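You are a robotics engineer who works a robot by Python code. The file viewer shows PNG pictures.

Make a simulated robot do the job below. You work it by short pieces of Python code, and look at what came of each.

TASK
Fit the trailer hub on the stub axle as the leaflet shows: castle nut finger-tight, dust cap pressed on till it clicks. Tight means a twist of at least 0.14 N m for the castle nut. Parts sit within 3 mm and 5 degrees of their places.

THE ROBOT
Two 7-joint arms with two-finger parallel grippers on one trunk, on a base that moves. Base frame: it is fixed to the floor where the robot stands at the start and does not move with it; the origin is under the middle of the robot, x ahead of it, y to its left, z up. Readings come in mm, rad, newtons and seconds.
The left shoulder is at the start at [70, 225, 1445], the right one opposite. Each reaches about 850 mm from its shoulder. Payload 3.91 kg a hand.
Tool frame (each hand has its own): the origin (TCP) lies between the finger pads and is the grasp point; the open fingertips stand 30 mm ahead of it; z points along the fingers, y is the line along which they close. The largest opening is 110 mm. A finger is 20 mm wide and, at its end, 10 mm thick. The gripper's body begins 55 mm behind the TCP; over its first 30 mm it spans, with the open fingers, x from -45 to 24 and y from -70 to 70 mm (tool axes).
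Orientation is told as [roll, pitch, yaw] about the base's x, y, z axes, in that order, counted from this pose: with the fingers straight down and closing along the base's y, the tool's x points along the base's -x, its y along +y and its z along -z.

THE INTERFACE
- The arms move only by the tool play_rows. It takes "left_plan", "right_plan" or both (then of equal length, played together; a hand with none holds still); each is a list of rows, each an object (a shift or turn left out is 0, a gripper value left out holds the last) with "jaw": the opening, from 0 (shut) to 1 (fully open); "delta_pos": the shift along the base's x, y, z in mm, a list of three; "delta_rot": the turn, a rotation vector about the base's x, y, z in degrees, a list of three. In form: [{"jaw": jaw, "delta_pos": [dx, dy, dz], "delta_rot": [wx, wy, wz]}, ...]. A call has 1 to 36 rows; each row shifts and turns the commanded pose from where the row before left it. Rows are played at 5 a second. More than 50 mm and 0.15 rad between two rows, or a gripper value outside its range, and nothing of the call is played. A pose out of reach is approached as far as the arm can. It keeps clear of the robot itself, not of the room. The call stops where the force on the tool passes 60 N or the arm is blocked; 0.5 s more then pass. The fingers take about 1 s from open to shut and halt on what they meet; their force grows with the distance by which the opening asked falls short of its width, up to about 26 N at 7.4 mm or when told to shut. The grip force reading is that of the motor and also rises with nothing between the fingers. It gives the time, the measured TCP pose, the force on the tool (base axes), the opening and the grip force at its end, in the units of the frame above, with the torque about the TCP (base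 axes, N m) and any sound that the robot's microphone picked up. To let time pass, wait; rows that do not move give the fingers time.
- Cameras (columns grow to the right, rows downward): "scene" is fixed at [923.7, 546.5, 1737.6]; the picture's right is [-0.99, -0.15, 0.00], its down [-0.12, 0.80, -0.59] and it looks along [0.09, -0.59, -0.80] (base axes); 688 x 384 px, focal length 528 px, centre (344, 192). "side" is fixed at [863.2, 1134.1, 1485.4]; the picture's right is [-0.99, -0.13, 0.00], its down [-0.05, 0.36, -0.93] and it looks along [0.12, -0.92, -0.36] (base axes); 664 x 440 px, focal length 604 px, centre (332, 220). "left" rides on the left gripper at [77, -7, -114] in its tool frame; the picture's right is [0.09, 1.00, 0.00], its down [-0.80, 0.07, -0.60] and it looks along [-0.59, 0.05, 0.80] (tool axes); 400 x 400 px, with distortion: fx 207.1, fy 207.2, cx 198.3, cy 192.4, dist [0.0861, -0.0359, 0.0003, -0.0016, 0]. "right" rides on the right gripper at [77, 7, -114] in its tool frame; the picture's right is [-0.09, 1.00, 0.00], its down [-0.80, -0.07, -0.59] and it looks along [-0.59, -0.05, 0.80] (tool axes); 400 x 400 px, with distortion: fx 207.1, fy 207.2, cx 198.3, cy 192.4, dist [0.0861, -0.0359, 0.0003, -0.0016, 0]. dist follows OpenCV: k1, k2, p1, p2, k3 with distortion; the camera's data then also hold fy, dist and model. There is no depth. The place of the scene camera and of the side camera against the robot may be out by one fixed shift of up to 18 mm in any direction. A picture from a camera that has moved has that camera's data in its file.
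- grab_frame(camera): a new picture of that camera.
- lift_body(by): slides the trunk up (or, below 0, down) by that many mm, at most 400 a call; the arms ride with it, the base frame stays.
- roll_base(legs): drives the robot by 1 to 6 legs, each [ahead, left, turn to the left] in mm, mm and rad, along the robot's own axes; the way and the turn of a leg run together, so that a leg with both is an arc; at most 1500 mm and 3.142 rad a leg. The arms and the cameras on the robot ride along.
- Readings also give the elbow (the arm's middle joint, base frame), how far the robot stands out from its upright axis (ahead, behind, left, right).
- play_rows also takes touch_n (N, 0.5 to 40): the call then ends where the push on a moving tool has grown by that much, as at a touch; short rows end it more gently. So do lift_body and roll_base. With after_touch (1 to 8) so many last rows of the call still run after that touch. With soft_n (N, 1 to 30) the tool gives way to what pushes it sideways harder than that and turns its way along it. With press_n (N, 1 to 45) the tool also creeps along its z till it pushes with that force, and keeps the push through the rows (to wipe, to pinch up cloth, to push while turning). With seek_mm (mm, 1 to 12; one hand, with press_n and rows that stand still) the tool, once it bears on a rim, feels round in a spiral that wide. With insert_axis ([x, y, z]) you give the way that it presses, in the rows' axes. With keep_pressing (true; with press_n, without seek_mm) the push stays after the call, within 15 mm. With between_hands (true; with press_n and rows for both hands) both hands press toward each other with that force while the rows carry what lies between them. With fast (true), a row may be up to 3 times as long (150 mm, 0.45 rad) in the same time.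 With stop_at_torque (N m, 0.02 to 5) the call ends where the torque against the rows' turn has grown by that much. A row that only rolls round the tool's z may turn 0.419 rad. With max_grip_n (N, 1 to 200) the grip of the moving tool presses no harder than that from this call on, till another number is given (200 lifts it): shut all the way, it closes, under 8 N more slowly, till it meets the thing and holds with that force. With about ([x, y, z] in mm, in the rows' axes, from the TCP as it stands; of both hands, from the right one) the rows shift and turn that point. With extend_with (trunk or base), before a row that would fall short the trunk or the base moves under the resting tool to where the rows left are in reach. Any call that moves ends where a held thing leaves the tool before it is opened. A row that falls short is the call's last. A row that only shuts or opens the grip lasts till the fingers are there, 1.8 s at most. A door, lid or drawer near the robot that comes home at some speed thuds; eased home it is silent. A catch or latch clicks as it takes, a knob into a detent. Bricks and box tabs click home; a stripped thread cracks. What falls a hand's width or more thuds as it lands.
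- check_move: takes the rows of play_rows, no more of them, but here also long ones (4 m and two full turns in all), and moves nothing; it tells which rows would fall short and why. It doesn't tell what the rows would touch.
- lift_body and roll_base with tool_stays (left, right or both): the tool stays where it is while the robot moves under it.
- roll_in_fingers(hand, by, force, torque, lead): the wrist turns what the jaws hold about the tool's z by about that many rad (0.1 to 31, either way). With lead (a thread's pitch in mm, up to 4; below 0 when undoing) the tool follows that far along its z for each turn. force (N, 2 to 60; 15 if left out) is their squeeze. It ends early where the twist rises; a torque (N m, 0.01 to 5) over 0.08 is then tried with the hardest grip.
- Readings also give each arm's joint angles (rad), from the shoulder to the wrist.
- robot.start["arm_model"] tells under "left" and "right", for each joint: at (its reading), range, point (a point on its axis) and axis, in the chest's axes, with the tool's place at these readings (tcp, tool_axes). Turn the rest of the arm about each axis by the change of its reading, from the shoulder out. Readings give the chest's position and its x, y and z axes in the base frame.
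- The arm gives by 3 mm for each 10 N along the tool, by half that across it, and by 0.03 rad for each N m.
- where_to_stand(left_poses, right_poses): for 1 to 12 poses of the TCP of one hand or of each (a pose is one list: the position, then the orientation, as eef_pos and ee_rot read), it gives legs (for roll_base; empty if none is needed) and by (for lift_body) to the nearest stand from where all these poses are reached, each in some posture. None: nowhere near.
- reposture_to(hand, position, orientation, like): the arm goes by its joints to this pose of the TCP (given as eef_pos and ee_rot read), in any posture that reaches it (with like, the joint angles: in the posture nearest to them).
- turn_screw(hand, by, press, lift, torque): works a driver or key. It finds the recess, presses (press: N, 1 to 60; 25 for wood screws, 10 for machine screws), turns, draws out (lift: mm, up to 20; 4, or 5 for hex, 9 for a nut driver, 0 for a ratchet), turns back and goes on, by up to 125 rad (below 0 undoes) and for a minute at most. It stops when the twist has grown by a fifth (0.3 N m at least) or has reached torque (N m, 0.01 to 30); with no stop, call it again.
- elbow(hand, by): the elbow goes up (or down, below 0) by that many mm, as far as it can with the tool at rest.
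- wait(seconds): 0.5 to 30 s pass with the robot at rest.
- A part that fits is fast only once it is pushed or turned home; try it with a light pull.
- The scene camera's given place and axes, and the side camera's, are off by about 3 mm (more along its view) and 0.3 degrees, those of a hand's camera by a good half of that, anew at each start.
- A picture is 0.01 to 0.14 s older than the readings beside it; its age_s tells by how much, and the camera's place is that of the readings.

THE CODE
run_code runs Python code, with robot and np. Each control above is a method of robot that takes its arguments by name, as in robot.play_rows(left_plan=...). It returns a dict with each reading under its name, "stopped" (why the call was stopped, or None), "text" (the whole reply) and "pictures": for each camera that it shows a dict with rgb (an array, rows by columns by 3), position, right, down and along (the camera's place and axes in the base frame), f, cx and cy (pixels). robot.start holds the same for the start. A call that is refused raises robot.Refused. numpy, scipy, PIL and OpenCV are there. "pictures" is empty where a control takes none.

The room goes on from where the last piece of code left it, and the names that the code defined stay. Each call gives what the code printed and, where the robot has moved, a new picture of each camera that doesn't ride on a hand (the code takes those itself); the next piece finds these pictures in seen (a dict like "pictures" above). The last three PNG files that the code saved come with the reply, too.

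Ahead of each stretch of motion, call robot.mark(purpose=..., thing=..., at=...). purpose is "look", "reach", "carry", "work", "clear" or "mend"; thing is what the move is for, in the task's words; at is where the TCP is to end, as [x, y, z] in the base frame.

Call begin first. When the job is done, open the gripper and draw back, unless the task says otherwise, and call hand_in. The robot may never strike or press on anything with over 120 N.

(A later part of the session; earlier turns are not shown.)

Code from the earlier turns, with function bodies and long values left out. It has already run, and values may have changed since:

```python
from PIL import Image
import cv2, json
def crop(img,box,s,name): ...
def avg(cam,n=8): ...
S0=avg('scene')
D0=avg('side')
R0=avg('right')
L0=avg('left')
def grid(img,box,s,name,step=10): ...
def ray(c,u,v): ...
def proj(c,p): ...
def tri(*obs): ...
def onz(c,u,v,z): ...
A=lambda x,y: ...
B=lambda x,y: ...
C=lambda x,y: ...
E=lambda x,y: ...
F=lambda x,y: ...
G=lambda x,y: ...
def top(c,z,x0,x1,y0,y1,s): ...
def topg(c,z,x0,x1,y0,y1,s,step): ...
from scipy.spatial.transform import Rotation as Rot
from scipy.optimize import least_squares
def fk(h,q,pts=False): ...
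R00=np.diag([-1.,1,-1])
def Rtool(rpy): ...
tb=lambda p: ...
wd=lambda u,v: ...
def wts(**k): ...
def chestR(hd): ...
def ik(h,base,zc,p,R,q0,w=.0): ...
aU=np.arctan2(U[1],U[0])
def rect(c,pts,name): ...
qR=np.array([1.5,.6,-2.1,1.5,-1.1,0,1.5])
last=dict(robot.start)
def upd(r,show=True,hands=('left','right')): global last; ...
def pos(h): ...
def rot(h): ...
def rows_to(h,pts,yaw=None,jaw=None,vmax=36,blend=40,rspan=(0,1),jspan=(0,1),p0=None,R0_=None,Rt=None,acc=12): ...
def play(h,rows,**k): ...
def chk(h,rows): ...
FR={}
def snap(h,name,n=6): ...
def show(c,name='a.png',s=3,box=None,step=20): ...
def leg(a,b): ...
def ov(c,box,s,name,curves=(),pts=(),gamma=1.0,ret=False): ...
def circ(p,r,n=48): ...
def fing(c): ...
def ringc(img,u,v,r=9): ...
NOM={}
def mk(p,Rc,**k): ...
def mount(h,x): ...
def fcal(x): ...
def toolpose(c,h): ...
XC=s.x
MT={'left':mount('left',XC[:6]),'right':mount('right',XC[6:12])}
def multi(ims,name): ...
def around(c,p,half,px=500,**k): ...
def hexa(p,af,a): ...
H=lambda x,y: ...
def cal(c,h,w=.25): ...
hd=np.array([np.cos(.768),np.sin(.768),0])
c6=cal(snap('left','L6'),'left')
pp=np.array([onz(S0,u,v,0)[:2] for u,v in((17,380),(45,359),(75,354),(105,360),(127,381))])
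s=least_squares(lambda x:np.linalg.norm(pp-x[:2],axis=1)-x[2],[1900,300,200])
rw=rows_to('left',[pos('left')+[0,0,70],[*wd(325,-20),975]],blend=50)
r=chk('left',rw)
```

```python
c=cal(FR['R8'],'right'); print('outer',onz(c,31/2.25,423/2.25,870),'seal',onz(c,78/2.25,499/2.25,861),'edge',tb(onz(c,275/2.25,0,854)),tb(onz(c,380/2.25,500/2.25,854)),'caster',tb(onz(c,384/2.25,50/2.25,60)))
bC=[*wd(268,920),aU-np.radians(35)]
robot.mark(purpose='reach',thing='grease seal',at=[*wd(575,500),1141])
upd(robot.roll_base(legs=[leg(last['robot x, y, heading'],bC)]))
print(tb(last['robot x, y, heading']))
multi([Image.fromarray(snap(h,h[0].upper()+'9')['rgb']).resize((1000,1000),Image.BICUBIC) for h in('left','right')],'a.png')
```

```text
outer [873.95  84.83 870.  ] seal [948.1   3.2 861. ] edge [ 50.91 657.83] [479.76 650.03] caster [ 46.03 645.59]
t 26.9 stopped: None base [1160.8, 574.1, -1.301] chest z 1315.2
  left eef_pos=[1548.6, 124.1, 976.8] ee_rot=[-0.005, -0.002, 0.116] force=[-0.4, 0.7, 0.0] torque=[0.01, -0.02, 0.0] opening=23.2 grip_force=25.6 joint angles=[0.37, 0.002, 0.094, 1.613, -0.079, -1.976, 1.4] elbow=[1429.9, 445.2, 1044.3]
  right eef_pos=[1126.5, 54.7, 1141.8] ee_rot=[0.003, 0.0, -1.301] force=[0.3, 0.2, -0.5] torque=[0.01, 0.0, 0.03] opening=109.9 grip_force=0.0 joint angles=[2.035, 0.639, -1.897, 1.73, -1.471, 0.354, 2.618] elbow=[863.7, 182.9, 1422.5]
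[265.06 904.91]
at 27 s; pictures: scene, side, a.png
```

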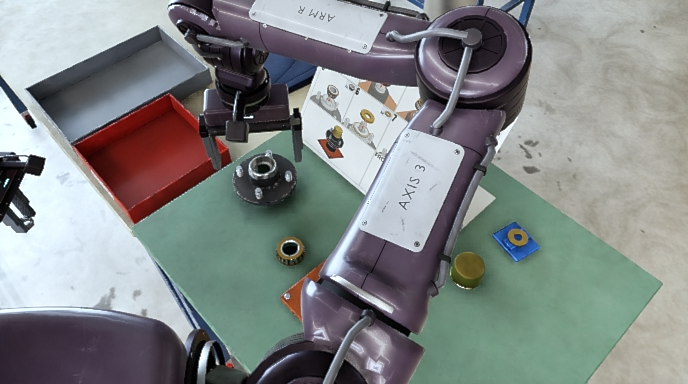

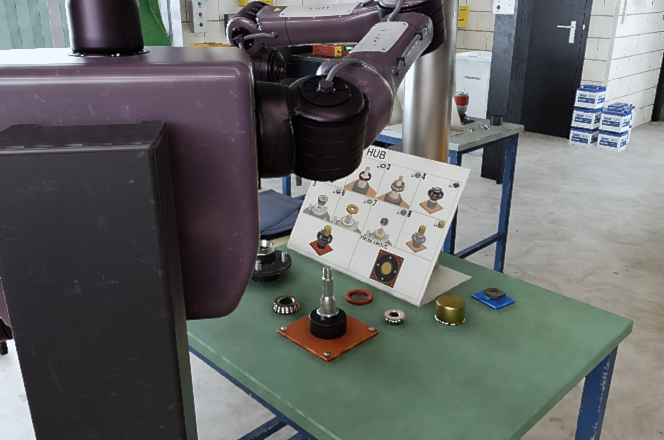

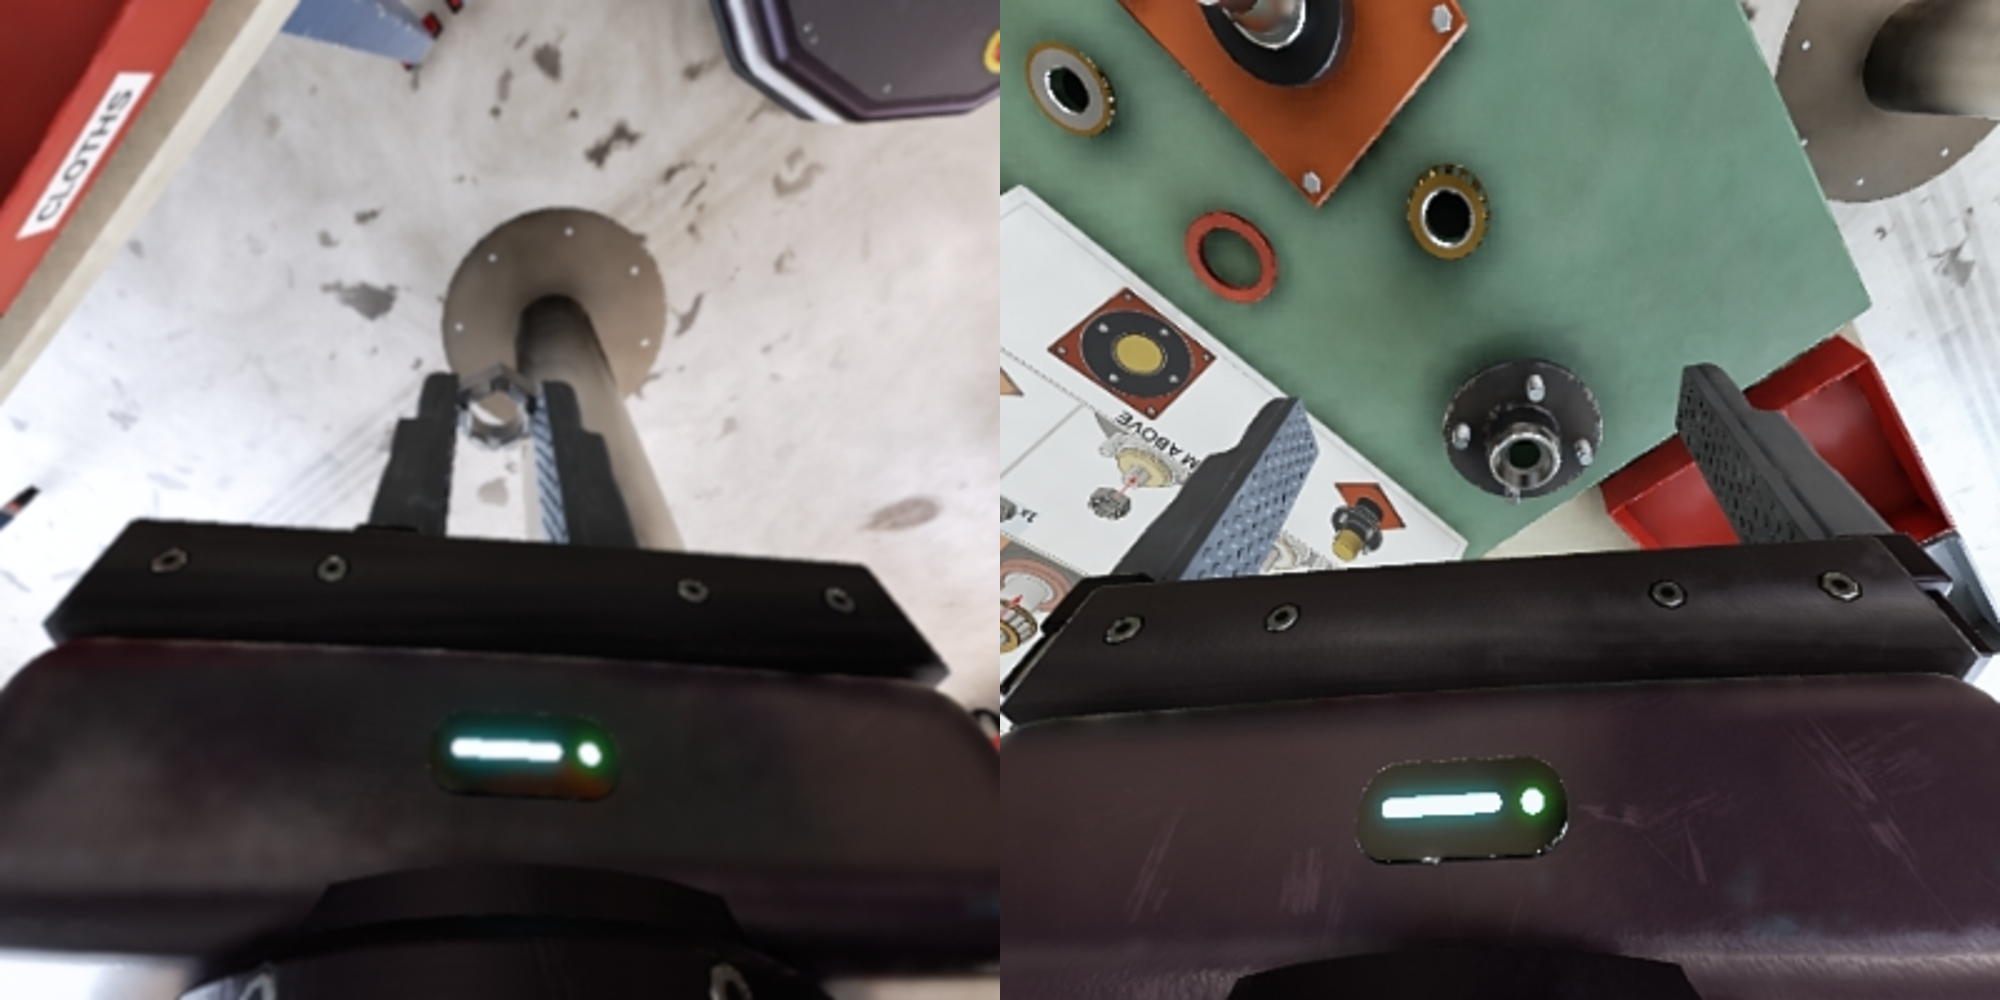

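```python
show(FR['R9'],'a.png',7,(0,0,210,130),10)
show(FR['R9'],'b.png',12,(170,135,250,210),10)
show(FR['R8'],'c.png',9,(0,160,140,240),10)
```

```text
at 27 s; pictures: a.png, b.png, c.png
```

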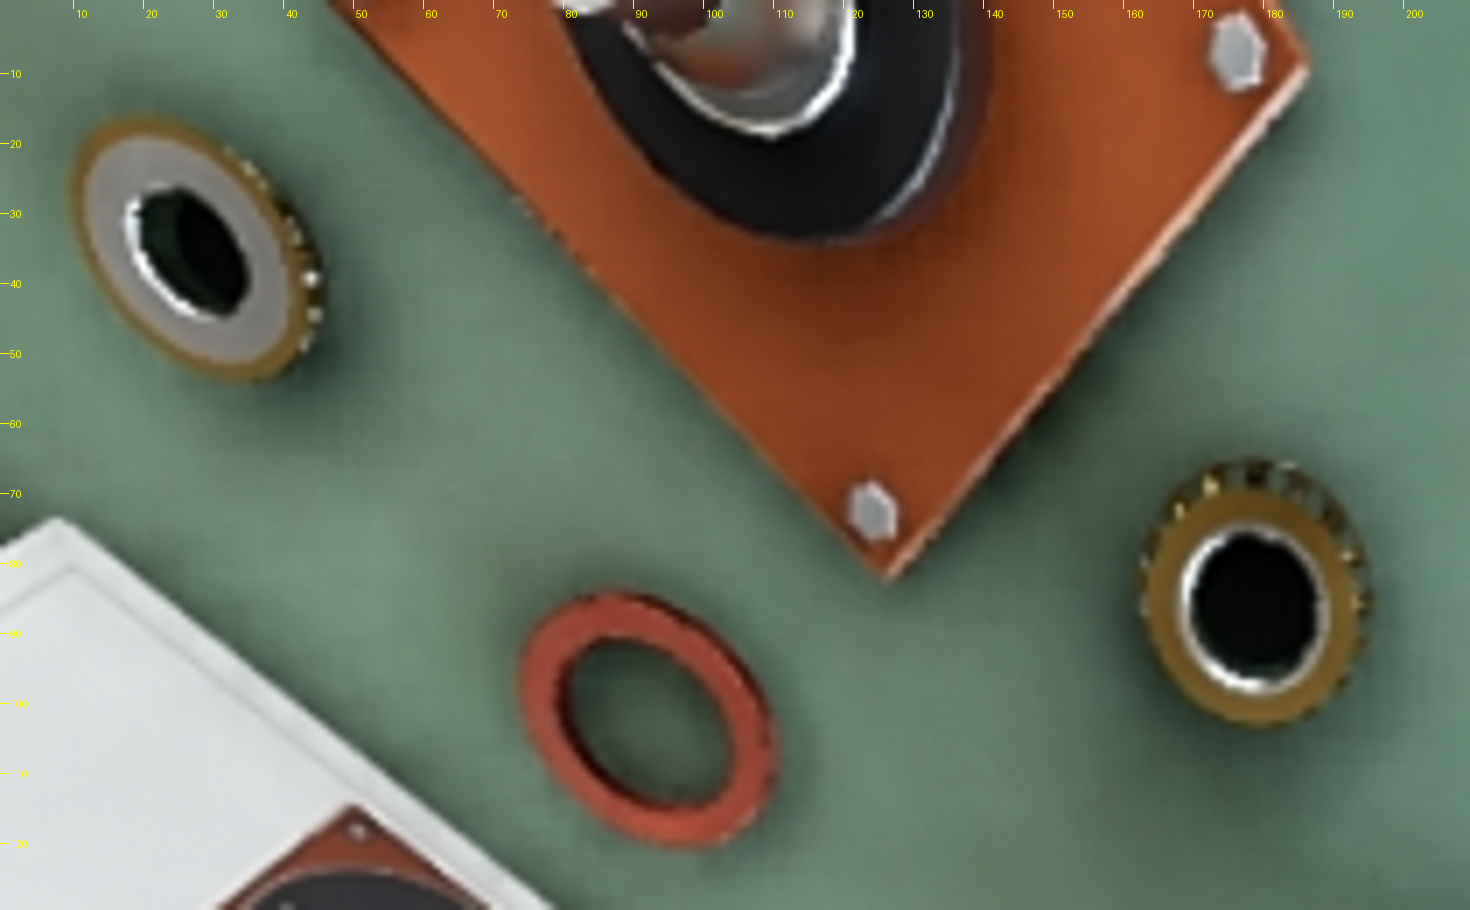

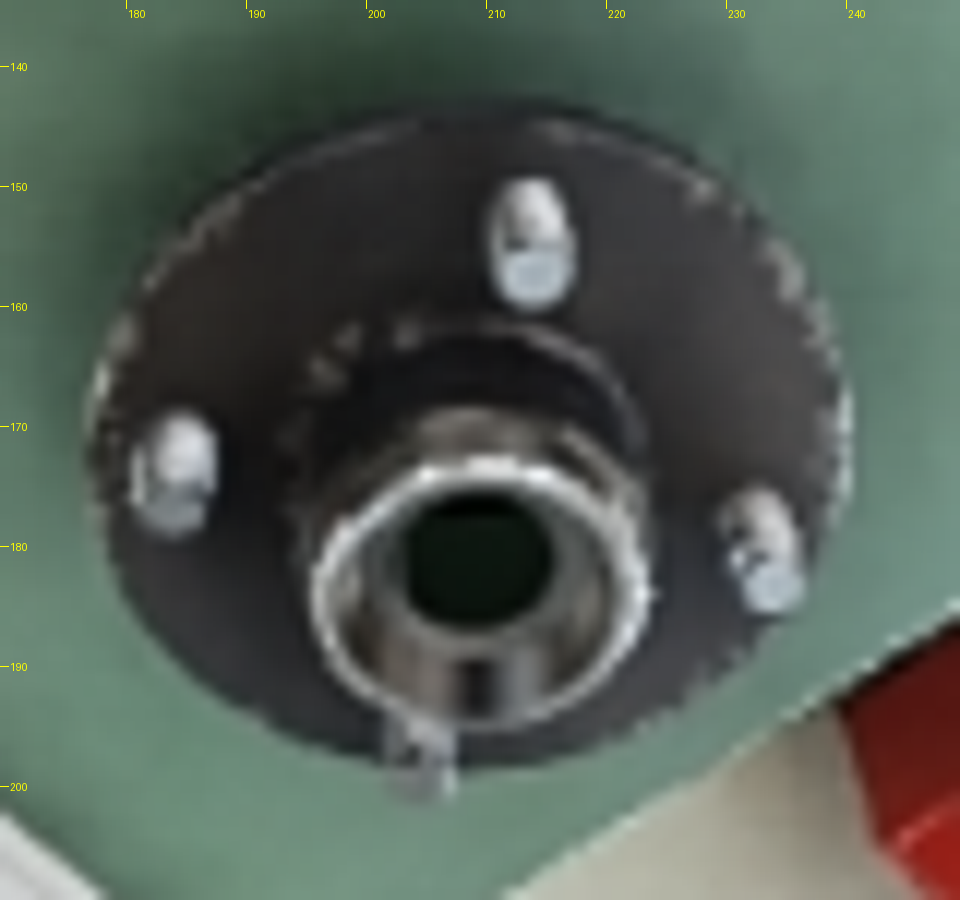

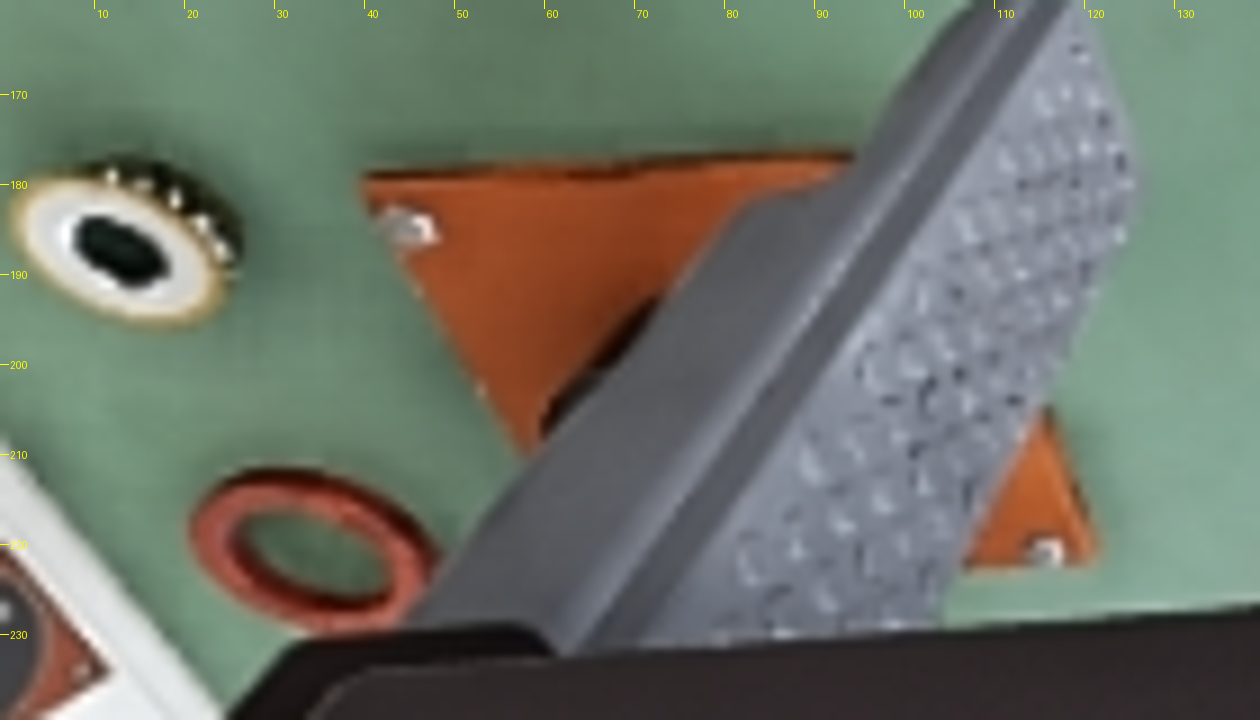

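```python
FR['S0']=S0;FR['D0']=D0;FR['R0']=R0;FR['L0']=L0
OBS=[]
def add(fr,ox,oy,s,sig=.5,**pts):
    for k,(x,y) in pts.items(): OBS.append((fr,k,np.array([ox+x/s,oy+y/s]),sig))
add('S0',220,140,6,bL=(402,936),bR=(965,954),bF=(671,1219),bB=(696,696),tip=(681,734),seal=(900,570),inner=(423,647),hub=(257,153),sF=(230,303),sL=(112,171),sR=(408,202),sB=(290,75))
add('D0',225,230,7,bL=(410,684),bR=(1027,687),bF=(714,861),tip=(717,262),seal=(938,459),inner=(429,496),hub=(262,104),outer=(1186,590),sF=(229,221),sL=(109,145),sR=(415,160))
add('S0',380,155,7,outer=(185,840),lf=(812,300),cap=(628,772),pTL=(119,150),pTR=(301,293),pBR=(191,484),pBL=(20,338))
add('D0',225,230,7,pTL=(1089,134),pTR=(1254,201),pBR=(1174,405),pBL=(1011,333))
add('S0',490,215,16,washer=(446,358),bl1=(400,106),bl2=(40,312),bl3=(432,738),bl4=(800,510))
add('D0',410,240,10,washer=(838,524),lf=(622,372),cap=(405,610),bl2=(612,550),bl3=(855,682),bl4=(1053,600))
add('R0',170,140,9,washer=(890,337),lf=(468,445),bl1=(692,322),bl2=(829,458))
add('L1',0,0,3,bl1=(1046,436),bl2=(1153,471),bl4=(1177,279))
add('L3',0,0,3,bl1=(923,538),bl2=(882,645),bl4=(1102,542),lf=(762.6,505.8),washer=(1002,615))
add('R9',0,0,7,outer=(189,249),seal=(646,724),inner=(1254,608),bB=(872,512),bL=(1236,53),pBR=(353,803))
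add('R9',170,135,12,hub=(481,594),sF=(531,279),sR=(168,508),sL=(773,586),sB=(420,778))
add('R8',0,160,9,outer=(118,251),seal=(313,559),bR=(402,226),bL=(1043,555))
add('R9',-400,0,2.5,.7,pTR=(1046,346),pBL=(1216,357),pTL=(1150,418))
CAM={};PT={}
def hand(n): return 'left' if n[0]=='L' else 'right'
def camfrom(n,d,xc):
    c=FR[n]; dR=cv2.Rodrigues(np.array(d[3:6]))[0]
    if n[0] in 'SD':
        return dict(c,position=c['position']+d[:3],right=dR@c['right'],down=dR@c['down'],along=dR@c['along'])
    h=hand(n)
    if 'pri' not in c: k=cal(c,h); c['pri']=(k['tcp'],k['R'])
    p=c['pri'][0]+d[:3]; R=dR@c['pri'][1]; m=mount(h,xc[:6] if h=='left' else xc[6:12])
    return mk(p+R@m[0],R@m[1],rgb=c['rgb'],tcp=p,R=R,open=c['open'])
EXTRA=[lambda P:(P['bL']+P['bR']-P['bF']-P['bB'])/.3, lambda P:np.array([P['bL'][2]-P['bR'][2],P['bF'][2]-P['bB'][2]])/.2, lambda P:(P['tip']-(P['bL']+P['bR']+P['bF']+P['bB'])/4)[:2]/.3,
       lambda P:np.array([P['bl%d'%i][2]-P['bl1'][2] for i in(2,3,4)])/.3]
def BA(verbose=True):
    global XC,MT
    fs=sorted({o[0] for o in OBS}); ks=sorted({o[1] for o in OBS})
    for k in ks:
        if k not in PT: PT[k]=tri(*[(CAM.get(f) or camfrom(f,np.zeros(6),XC),*uv) for f,kk,uv,_ in OBS if kk==k])[0]
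    grp={f:([ks.index(o[1]) for o in OBS if o[0]==f],np.array([o[2] for o in OBS if o[0]==f]),np.array([o[3] for o in OBS if o[0]==f])) for f in fs}
    nf=len(fs)
    def f(x):
        xc=x[:17]; D=x[17:17+6*nf].reshape(-1,6); Pn=x[17+6*nf:].reshape(-1,3); r=[]
        for n,d in zip(fs,D):
            idx,uv,sg=grp[n]; r.append(((proj(camfrom(n,d,xc),Pn[idx])-uv)/sg[:,None]).ravel())
        for n,d in zip(fs,D): r.append(np.r_[d[:3]/12,d[3:]/.005] if n[0] in 'SD' else np.r_[d[:3]/.8,d[3:]/.0015])
        r.append(fcal(xc)); Pd=dict(zip(ks,Pn)); r+=[e(Pd) for e in EXTRA]
        return np.concatenate(r)
    x0=np.r_[XC,np.concatenate([FR[n].get('d',np.zeros(6)) for n in fs]),np.concatenate([PT[k] for k in ks])]
    s=least_squares(f,x0,x_scale='jac',loss='soft_l1',f_scale=2,max_nfev=15); x=s.x; XC=x[:17]
    MT={'left':mount('left',XC[:6]),'right':mount('right',XC[6:12])}
    for n,d in zip(fs,x[17:17+6*nf].reshape(-1,6)): CAM[n]=camfrom(n,d,XC); FR[n]['d']=d
    for k,p in zip(ks,x[17+6*nf:].reshape(-1,3)): PT[k]=p
    if verbose:
        print('mount',XC[:3],XC[3:6]*1e3,XC[6:9],XC[9:12]*1e3)
        for n in fs:
            idx,uv,sg=grp[n]; e=proj(CAM[n],np.array([PT[ks[i]] for i in idx]))-uv; print(n,FR[n]['d'][:3],FR[n]['d'][3:]*1e3,'rms %.2f max %.2f'%(e.std(),abs(e).max()),ks[idx[abs(e).max(1).argmax()]])
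BA()
for k,p in PT.items(): print(k,p)
```

```text
mount [ 2.01 -0.99 -3.94] [-1.39 -0.76  1.77] [1.57 1.29 1.13] [-0.2  -1.36 -0.99]
D0 [ 0.1   0.4  -2.04] [ 1.51 -3.76 -0.56] rms 0.65 max 2.05 bl4
L1 [ 0.26 -0.47 -0.17] [-0.5  -0.15 -0.15] rms 0.32 max 0.48 bl1
L3 [0.72 0.34 0.96] [ 0.8   0.15 -0.9 ] rms 0.49 max 1.18 bl2
R0 [0.38 0.58 0.44] [ 0.73 -0.68  0.37] rms 0.15 max 0.40 bl1
R8 [ 1.02 -0.84  1.25] [-2.74 -1.03  1.21] rms 0.48 max 1.42 bL
R9 [-0.03  1.27  2.07] [1.38 2.   0.6 ] rms 0.52 max 1.23 pTR
S0 [-1.08  0.05  1.25] [-0.43  1.73 -0.41] rms 0.47 max 1.28 bL
bB [1009.18   64.34  875.95]
bF [988.42 232.07 875.95]
bL [1081.71  155.43  875.89]
bR [915.84 140.97 875.97]
bl1 [669.9  -75.86 859.99]
bl2 [713.62 -38.36 860.08]
bl3 [670.22  15.37 860.07]
bl4 [625.56 -23.67 859.99]
cap [766.55  64.1  902.92]
hub [1174.21  -73.21  942.94]
inner [1095.55   62.83  879.76]
lf [ 704.12 -131.57  857.2 ]
outer [875.48  83.8  874.41]
pBL [934.92 -66.12 877.88]
pBR [882.7  -25.14 876.45]
pTL [913.53 -90.89 936.72]
pTR [860.91 -51.02 934.38]
sB [1168.63  -99.31  955.69]
sF [1174.56  -29.72  921.31]
sL [1225.02  -74.26  924.75]
sR [1126.14  -77.19  923.91]
seal [951.61   5.97 869.29]
tip [ 998.7   148.18 1002.45]
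washer [668.6  -31.85 873.22]
at 27 s; pictures: none, as the robot has not moved
```

```python
OBS=[o for o in OBS if o[1]!='sB']; PT.pop('sB')
STAND={'R0':0,'L0':0,'L1':1,'L3':1,'R8':2}; NS=4
def camfrom(n,d,xc,so=None):
    c=FR[n]; dR=cv2.Rodrigues(np.array(d[3:6]))[0]
    if n[0] in 'SD':
        return dict(c,position=c['position']+d[:3],right=dR@c['right'],down=dR@c['down'],along=dR@c['along'])
    h=hand(n)
    if 'pri' not in c: k=cal(c,h); c['pri']=(k['tcp'],k['R'])
    p=c['pri'][0]+d[:3]; R=dR@c['pri'][1]
    if so is not None and n in STAND:
        o=so[STAND[n]]; Rz=cv2.Rodrigues(np.array([0,0,o[2]]))[0]; c0=np.array([900,0,0.]); p=Rz@(p-c0)+c0+[o[0],o[1],0]; R=Rz@R
    x=xc[:6] if h=='left' else xc[6:12]
    return mk(p+R@(NOM[h][0]+x[:3]),R@cv2.Rodrigues(x[3:6].copy())[0]@NOM[h][1],rgb=c['rgb'],tcp=p,R=R,open=c['open'])
SO=np.zeros((NS,3))
def BA(verbose=True):
    global XC,MT,SO
    cnt={}
    for o in OBS: cnt[o[1]]=cnt.get(o[1],0)+1
    ob=[o for o in OBS if cnt[o[1]]>1]
    fs=sorted({o[0] for o in ob}); ks=sorted({o[1] for o in ob})
    for k in ks:
        if k not in PT: PT[k]=tri(*[(CAM.get(f) or camfrom(f,np.zeros(6),XC),*uv) for f,kk,uv,_ in ob if kk==k])[0]
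    grp={f:([ks.index(o[1]) for o in ob if o[0]==f],np.array([o[2] for o in ob if o[0]==f]),np.array([o[3] for o in ob if o[0]==f])) for f in fs}
    nf=len(fs); a=17+3*NS
    def f(x):
        xc=x[:17]; so=x[17:a].reshape(-1,3); D=x[a:a+6*nf].reshape(-1,6); Pn=x[a+6*nf:].reshape(-1,3); r=[(so/[10,10,.01]).ravel()]
        for n,d in zip(fs,D):
            idx,uv,sg=grp[n]; r.append(((proj(camfrom(n,d,xc,so),Pn[idx])-uv)/sg[:,None]).ravel())
        for n,d in zip(fs,D): r.append(np.r_[d[:3]/12,d[3:]/.005] if n[0] in 'SD' else np.r_[d[:3]/.8,d[3:]/.0015])
        r.append(fcal(xc)); Pd=dict(zip(ks,Pn)); r+=[e(Pd) for e in EXTRA]
        return np.concatenate(r)
    x0=np.r_[XC,SO.ravel(),np.concatenate([FR[n].get('d',np.zeros(6)) for n in fs]),np.concatenate([PT[k] for k in ks])]
    s=least_squares(f,x0,x_scale='jac',loss='soft_l1',f_scale=2,max_nfev=15); x=s.x; XC=x[:17]; SO=x[17:a].reshape(-1,3)
    MT={'left':mount('left',XC[:6]),'right':mount('right',XC[6:12])}
    for n,d in zip(fs,x[a:a+6*nf].reshape(-1,6)): CAM[n]=camfrom(n,d,XC,SO); FR[n]['d']=d
    for k,p in zip(ks,x[a+6*nf:].reshape(-1,3)): PT[k]=p
    if verbose:
        print('mount',XC[:3],XC[3:6]*1e3,XC[6:9],XC[9:12]*1e3,'stands',(SO*[1,1,1e3]).round(1).tolist())
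        for n in fs:
            if verbose is not True and n not in verbose: continue
            idx,uv,sg=grp[n]; e=proj(CAM[n],np.array([PT[ks[i]] for i in idx]))-uv; print(n,FR[n]['d'][:3],FR[n]['d'][3:]*1e3,'rms %.2f max %.2f'%(e.std(),abs(e).max()),ks[idx[abs(e).max(1).argmax()]])
BA()
for k,p in PT.items(): print(k,p)
```

```text
mount [ 1.8  -0.96 -3.41] [-0.9  -0.3   1.13] [1.24 1.21 1.64] [-0.96 -0.   -0.54] stands [[-0.4, 5.0, 0.9], [0.0, 2.1, -3.7], [0.7, 2.0, -3.8], [0.0, 0.0, -0.0]]
D0 [ -0.62  -0.57 -10.72] [ 1.53 -2.38 -0.65] rms 0.16 max 0.55 bl4
L1 [-0.39 -0.13 -0.54] [-0.54  0.38  0.54] rms 0.35 max 0.54 bl4
L3 [0.39 0.14 0.62] [ 0.46  0.24 -0.68] rms 0.42 max 0.96 bl2
R0 [-0.    0.03  0.04] [ 0.02 -0.03  0.07] rms 0.19 max 0.38 bl1
R8 [0.   0.01 0.  ] [-0.07  0.01 -0.08] rms 0.13 max 0.24 bR
R9 [ 0.02 -0.06 -0.05] [0.11 0.23 0.41] rms 0.22 max 0.57 pTR
S0 [-3.68  1.08 -4.33] [-1.58 -0.32 -2.26] rms 0.22 max 0.49 tip
bB [1007.33   61.2   863.99]
bF [987.91 228.15 863.99]
bL [1081.02  153.91  863.99]
bR [914.22 135.44 863.99]
bl1 [669.35 -72.09 857.73]
bl2 [713.19 -34.41 857.79]
bl3 [669.34  18.19 857.74]
bl4 [625.08 -19.67 857.79]
cap [763.87  59.65 891.1 ]
hub [1176.09  -83.09  928.03]
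inner [1095.13   59.6   869.23]
lf [ 703.7  -127.56  853.86]
outer [873.43  82.19 866.16]
pBL [932.84 -71.09 866.79]
pBR [880.12 -28.64 866.69]
pTL [911.06 -95.79 926.44]
pTR [858.29 -54.2  925.27]
sF [1175.81  -36.75  908.17]
sL [1227.41  -83.2   910.68]
sR [1126.77  -86.2   909.53]
seal [949.89   2.91 860.  ]
tip [997.52 144.64 991.76]
washer [668.18 -27.18 870.26]
at 27 s; pictures: none, as the robot has not moved
```

```python
def prof(xy,pr): return [circ([xy[0],xy[1],z],d/2) for z,d in pr]
ax=PT['tip'][:2].copy()
def front(c,u,v,xy,r):
    o,d=ray(c,u,v); dist=np.linalg.norm(xy-o[:2])-r; return o[2]+d[2]*dist/np.linalg.norm(d[:2])
cD=CAM['D0']
for nm,y,r in(('collar bot',762,35),('collar top',668,35),('land bot',611,20),('land top',593,19),('j1 top',505,14.5),('j2 bot',468,9.5),('j2 top',352,9.5),('thr bot',340,8)):
    print(nm,round(front(cD,*B(717,y)[1:],ax,r),1))
AP=[(860,70),(890,70),(895,40),(922,29),(934,19),(967,19),(971,16),(991.8,13)]
multi([around(CAM[n],[*ax,925],hf,750,curves=prof(ax,AP)) for n,hf in(('D0',42),('S0',34))],'a.png')
ims=[]
for k,pr in(('seal',[(853,56),(860,56),(860,40)]),('inner',[(853,53),(869.2,47),(869.2,30)]),('outer',[(853,35),(866.2,42),(866.2,20)])):
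    ims.append([around(CAM[n],PT[k],hf,450,curves=prof(PT[k],pr),gamma=.75) for n,hf in(('D0',19),('S0',20),('R9',25))])
def mosaic(rows,name):
    o=Image.new('RGB',(max(sum(i.width for i in r) for r in rows),sum(r[0].height for r in rows))); y=0
    for r in rows:
        x=0
        for i in r: o.paste(i,(x,y)); x+=i.width
        y+=r[0].height
    o.save(name)
mosaic(ims,'b.png')
mosaic([[around(CAM[n],PT['hub']-[0,0,35],hf,600,curves=prof(PT['hub'],[(853,72),(891,130),(891,58),(917,54),(928,52)]),gamma=.7) for n,hf in(('D0',33),('S0',36),('R9',36))],
 [around(CAM[n],PT['cap']-[0,0,15],hf,600,curves=prof(PT['cap'],[(853,60),(891,56)])) for n,hf in(('D0',25),('S0',25))]],'c.png')
```

```text
collar bot 862.0
collar top 890.6
land bot 898.9
land top 903.8
j1 top 927.7
j2 bot 936.0
j2 top 970.2
thr bot 972.9
at 27 s; pictures: a.png, b.png, c.png
```

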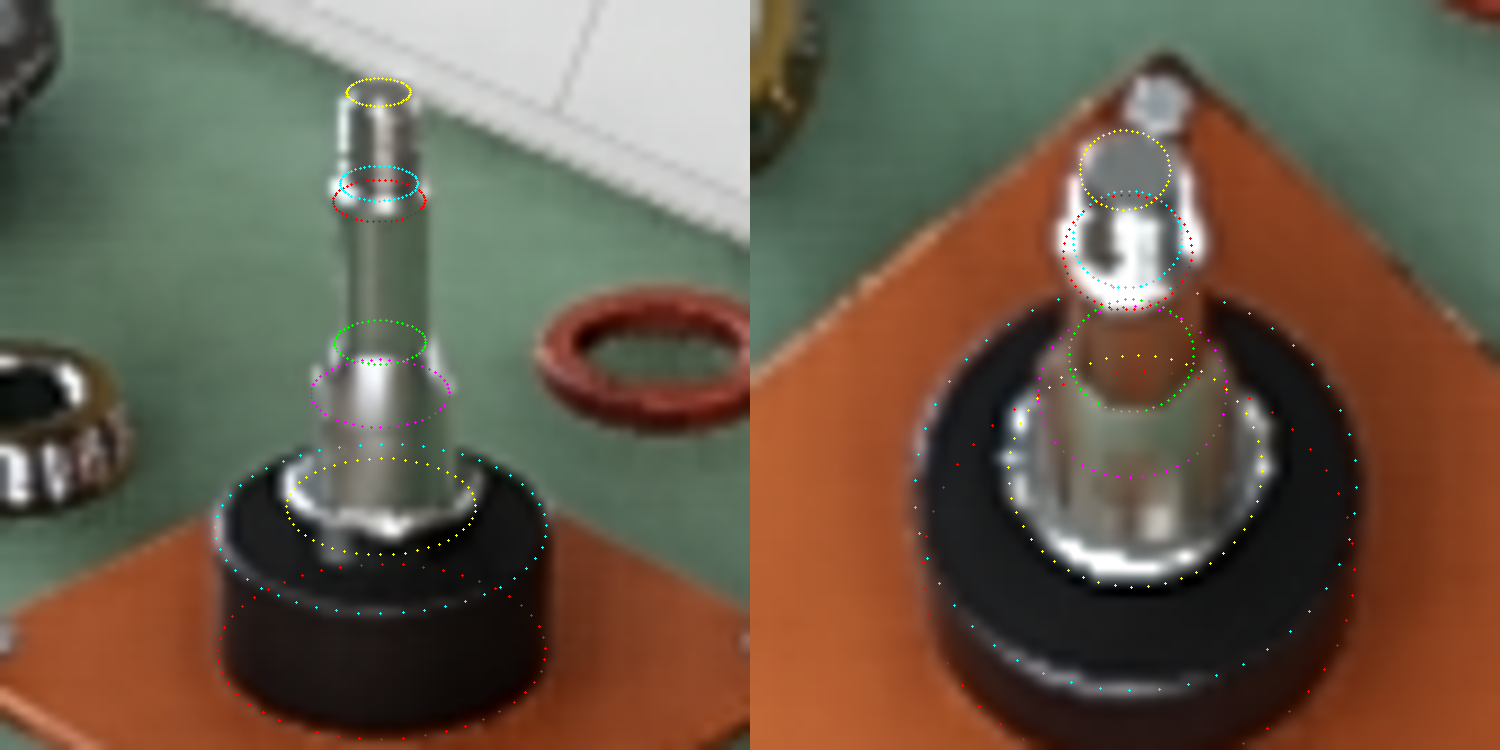

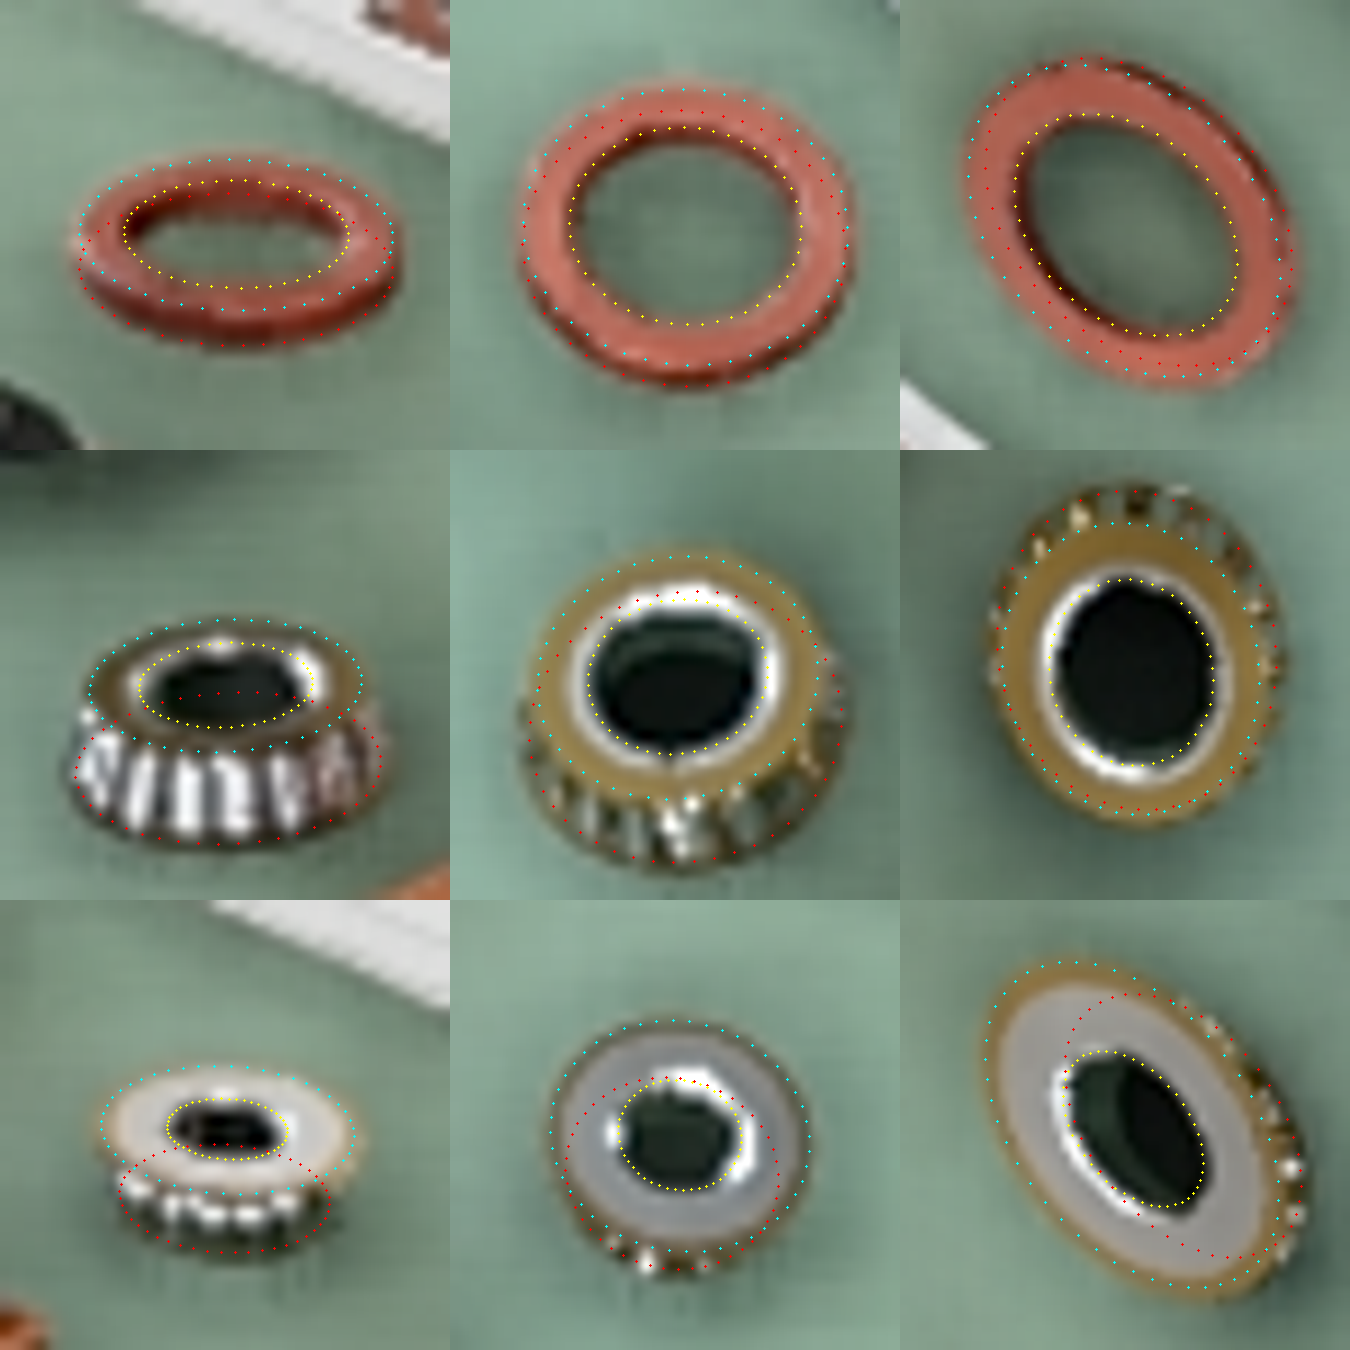

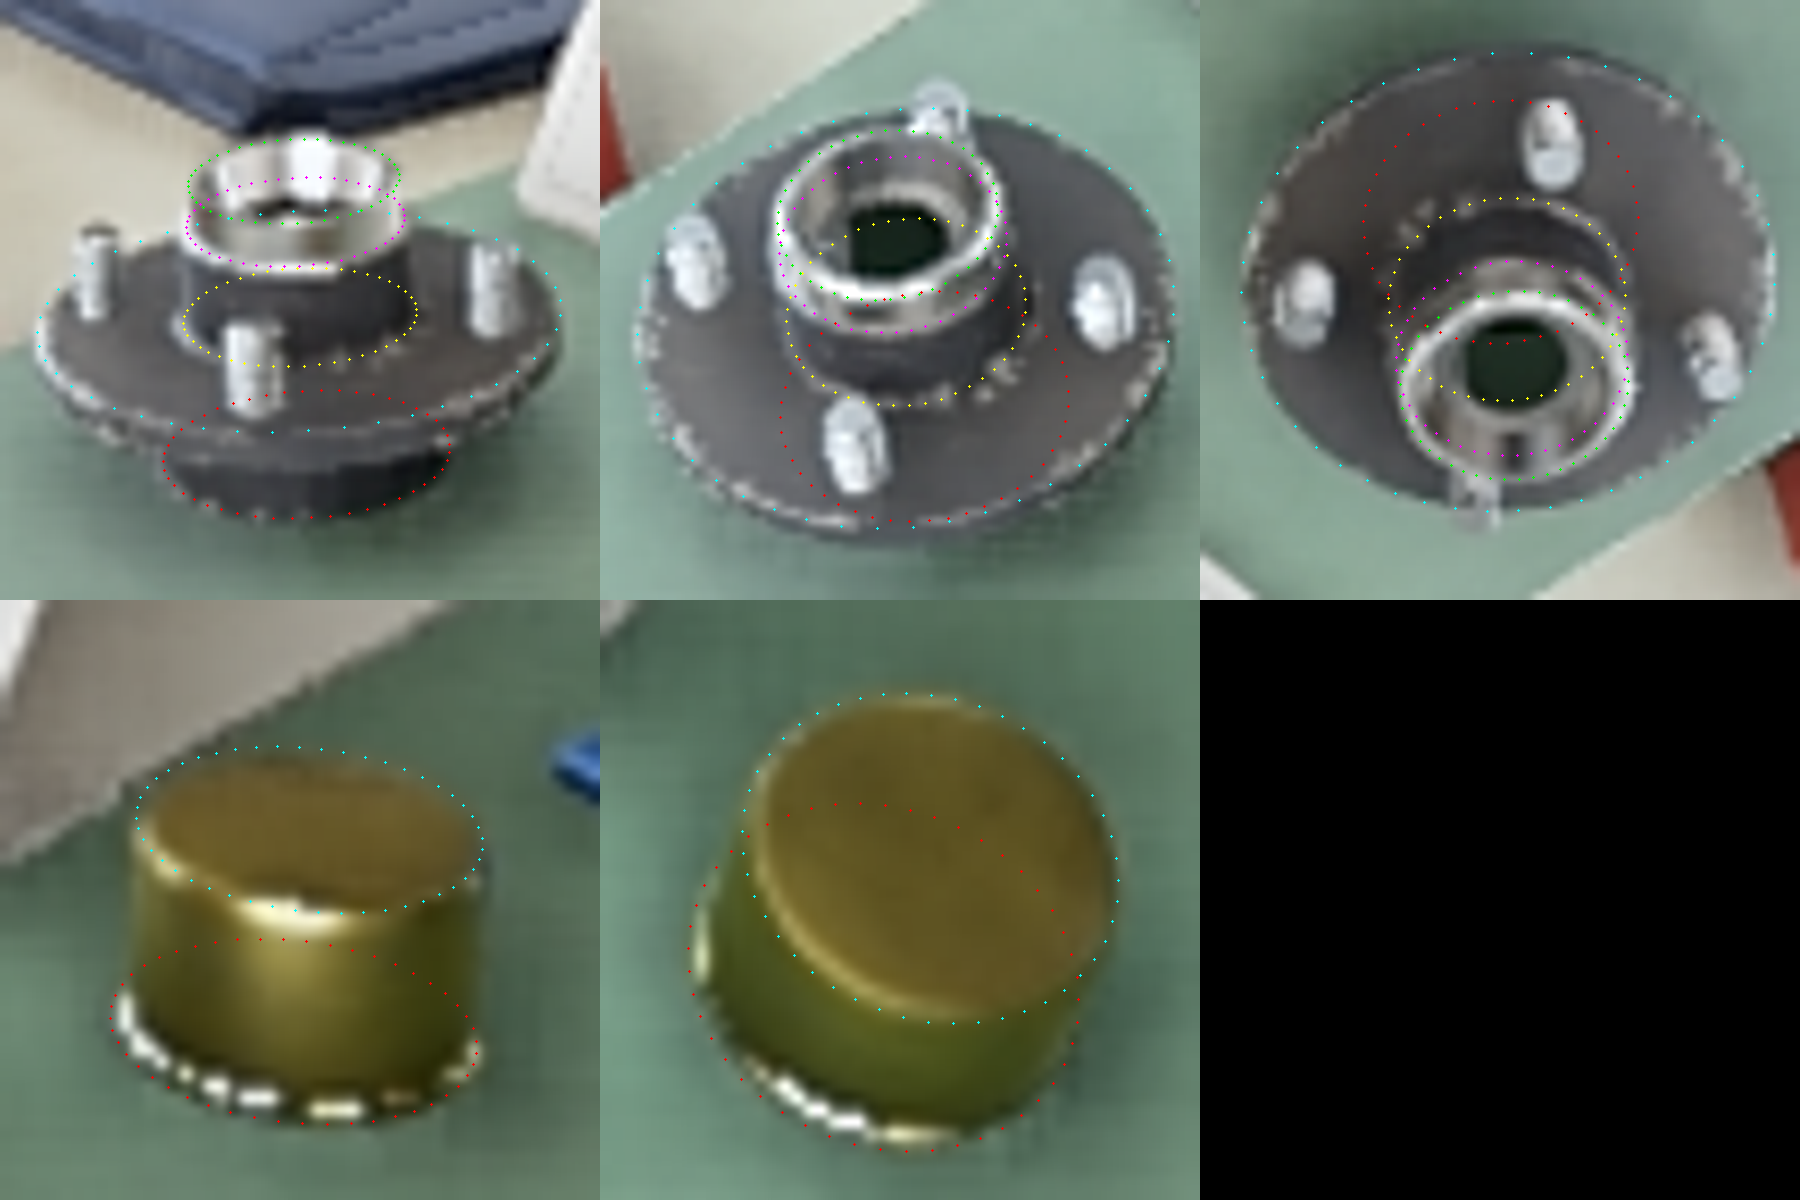

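```python
def Rtilt(psi,th): return Rot.from_euler('z',aU+np.radians(psi)).as_matrix()@Rot.from_euler('y',np.radians(th)).as_matrix()@R00
print('up in tool',Rtilt(0,28).T@[0,0,1])
gp=np.array([-7.5,0,28.5]); base=last['robot x, y, heading']; qn=np.array(last['right_joint angles'])
for psi in (-60,30,60,90,135,180):
    print(psi)
    for k,p in(('seal',[*PT['seal'][:2],857]),('inner',[*PT['inner'][:2],857]),('hi',[*ax,1015]),('lo',[*ax,895])):
        R=Rtilt(psi,28); q0=qR.copy(); q0[6]=1.6-np.radians(psi)
        q,e,m,el=ik('right',base,1315,np.array(p)-R@gp,R,q0); print('  ',k,q,round(e,1),round(m,2),tb(el).round(),el[2].round())
```

```text
up in tool [ 0.47  0.   -0.88]
-60
   seal [ 1.43  0.37 -2.57  0.61 -1.21  1.06  2.2 ] 0.8 0.0 [342. 440.] 1260.0
   inner [ 1.48  0.36 -2.23  0.99 -1.2   0.72  2.58] 0.1 0.27 [350. 442.] 1280.0
   hi [ 2.03  0.91 -2.3   1.79 -1.37  0.64  2.7 ] 0.1 0.1 [186. 397.] 1391.0
   lo [ 1.63  0.86 -2.19  1.61 -1.22  0.46  2.65] 0.1 0.24 [214. 389.] 1318.0
30
   seal [ 1.52  0.47 -2.26  1.15 -1.34  0.03  1.12] 0.1 0.13 [324. 425.] 1290.0
   inner [ 1.55  0.1  -2.34  1.17 -1.34  0.23  1.45] 0.1 0.13 [408. 493.] 1297.0
   hi [ 2.18  0.45 -2.46  2.05 -1.31  0.33  1.69] 0.1 0.1 [295. 451.] 1461.0
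   lo [ 1.75  0.47 -2.38  1.83 -1.31  0.04  1.67] 0.1 0.15 [322. 425.] 1351.0
60
   seal [ 1.53  0.63 -2.2   1.44 -1.25 -0.32  0.75] 0.1 0.22 [280. 405.] 1295.0
   inner [ 1.58  0.19 -2.3   1.42 -1.29 -0.09  1.14] 0.1 0.18 [392. 475.] 1306.0
   hi [ 2.21  0.47 -2.44  2.23 -1.31  0.07  1.38] 0.1 0.12 [285. 449.] 1466.0
   lo [ 1.74  0.49 -2.38  1.99 -1.32 -0.26  1.35] 0.1 0.15 [316. 422.] 1349.0
90
   seal [ 1.47  0.88 -2.09  1.66 -1.05 -0.59  0.13] 0.0 0.42 [207. 390.] 1287.0
   inner [ 1.55  0.37 -2.22  1.65 -1.22 -0.45  0.7 ] 0.1 0.25 [351. 441.] 1300.0
   hi [ 2.19  0.66 -2.41  2.4  -1.33 -0.26  0.94] 0.2 0.11 [240. 424.] 1447.0
   lo [ 1.66  0.69 -2.31  2.14 -1.32 -0.64  0.85] 0.2 0.15 [262. 399.] 1324.0
135
   seal [ 1.41  1.22 -2.07  1.8  -0.52 -0.47 -1.04] 0.0 0.5 [106. 398.] 1287.0
   inner [ 1.41  0.82 -2.07  1.89 -0.76 -0.72 -0.55] 0.0 0.5 [223. 393.] 1273.0
   hi [ 1.21  1.43 -1.35  2.51 -1.32 -0.59 -0.44] 2.5 0.0 [ 47. 419.] 1299.0
   lo [ 1.24  1.38 -1.94  2.3  -0.62 -0.84 -0.91] 0.1 0.21 [ 58. 415.] 1285.0
180
   seal [ 1.42  1.27 -2.07  1.65 -0.47  0.06 -1.88] 0.0 0.5 [ 90. 402.] 1291.0
   inner [ 1.31  1.06 -1.95  1.86 -0.5  -0.29 -1.63] 0.0 0.61 [150. 393.] 1267.0
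   hi [ 1.73  1.74 -1.9   2.41 -0.99 -0.13 -1.62] 0.2 0.1 [-25. 468.] 1304.0
   lo [ 1.39  1.56 -2.07  2.2  -0.49 -0.28 -1.86] 0.1 0.31 [ 13. 438.] 1303.0
at 27 s; pictures: none, as the robot has not moved
```

```python
def cyl(xy,d,z0,z1):
    return np.concatenate([circ([xy[0],xy[1],z],d/2,24) for z in np.arange(z1,z0-.1,-4)]+[circ([xy[0],xy[1],z1],d/4,12)])
OB={'axle':np.concatenate([cyl(ax,16,970,992),cyl(ax,20,935,970),cyl(ax,30,900,930),cyl(ax,70,860,891)]),
 'hub':np.concatenate([cyl(PT['hub'],130,880,891),cyl(PT['hub'],112,900,910),cyl(PT['hub'],56,891,928)]),
 'inner':cyl(PT['inner'],54,853,869),'outer':cyl(PT['outer'],43,853,866),'cap':cyl(PT['cap'],58,853,891),'seal':cyl(PT['seal'],57,853,860),
 'leaflet':np.array([[*wd(u,258-146*t),855+268*t] for u in np.arange(325,745,8) for t in np.linspace(0,1,40)])}
def boxes(o): return {'fing+':([-10,o/2,-55],[10,o/2+11,30]),'fing-':([-10,-o/2-11,-55],[10,-o/2,30]),'f+':([-10,o/2,-55],[10,o/2+22,5]),'f-':([-10,-o/2-22,-55],[10,-o/2,5]),'body':([-45,-75,-95],[24,75,-55]),'wrist':([-55,-55,-240],[55,55,-95]),'cam':([55,-25,-140],[100,25,-98])}
def clear(p,R,o,skip=()):
    out={}
    for k,Pn in OB.items():
        if k in skip: continue
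        L=(Pn-p)@R
        out[k]=min((np.linalg.norm(np.maximum(np.maximum(lo-L,L-hi),0),axis=1).min(),b) for b,(lo,hi) in boxes(o).items())
    return out
def endpose(rows,p,R):
    for r in rows: p=p+np.array(r.get('delta_pos',[0,0,0])); R=Rot.from_rotvec(r.get('delta_rot',[0,0,0]),degrees=True).as_matrix()@R
    return p,R
def sweep(h,rows,skip=(),p=None,R=None,o=None):
    p=pos(h) if p is None else p; R=rot(h) if R is None else R; o=o or last[h+'_opening']; og=o; best={}
    for i,r in enumerate(rows):
        og=r['jaw']*110 if 'jaw' in r else og
        for k in range(2):
            p=p+np.array(r.get('delta_pos',[0,0,0]))/2; R=Rot.from_rotvec(np.array(r.get('delta_rot',[0,0,0]))/2,degrees=True).as_matrix()@R; o+=np.clip(og-o,-8,11)
            for n,(d,b) in clear(p,R,o,skip).items():
                if n not in best or d<best[n][0]: best[n]=(round(float(d)),b,i)
    print({k:v for k,v in best.items() if v[0]<60})
Rs=Rtilt(45,28); Ra=Rtilt(80,28); sx=PT['seal'][:2]
T=lambda xy,z,R:np.array([xy[0],xy[1],z])-R@gp
r1=rows_to('right',[T(sx,1010,Rs),T(sx,895,Rs)],Rt=Rs,jaw=76,rspan=(0,.85),blend=90)
p,R=endpose(r1,pos('right'),rot('right')); r2=rows_to('right',[T(sx,857,Rs)],p0=p,R0_=R)
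p,R=endpose(r2,p,R); r3=rows_to('right',[T(sx,1025,Rs),T(ax,1025,Ra),T(ax,1005,Ra)],p0=p,R0_=R,Rt=Ra,rspan=(.2,.9),blend=[70,15])
p,R=endpose(r3,p,R); r4=rows_to('right',[T(ax,895,Ra)],p0=p,R0_=R)
sweep('right',r1+r2); sweep('right',r1+r2+r3+r4,skip=('seal',)); print(len(r1),len(r2),len(r3),len(r4))
def merge(rows,k):
    o=[]
    for i in range(0,len(rows),k):
        p,R=endpose(rows[i:i+k],np.zeros(3),np.eye(3)); o.append(dict(delta_pos=p.tolist(),delta_rot=Rot.from_matrix(R).as_rotvec(degrees=True).tolist()))
    return o
chk('right',merge(r1+r2+r3+r4,2))
```

```text
{'axle': (33, 'body', 19), 'outer': (42, 'fing+', 19), 'seal': (10, 'fing-', 19), 'leaflet': (21, 'fing-', 19)}
{'axle': (3, 'fing-', 37), 'inner': (59, 'fing-', 37), 'outer': (42, 'fing+', 20), 'leaflet': (21, 'fing-', 19)}
16 4 12 6
19 rows: every row is in reach
at 27 s; pictures: scene, side
```

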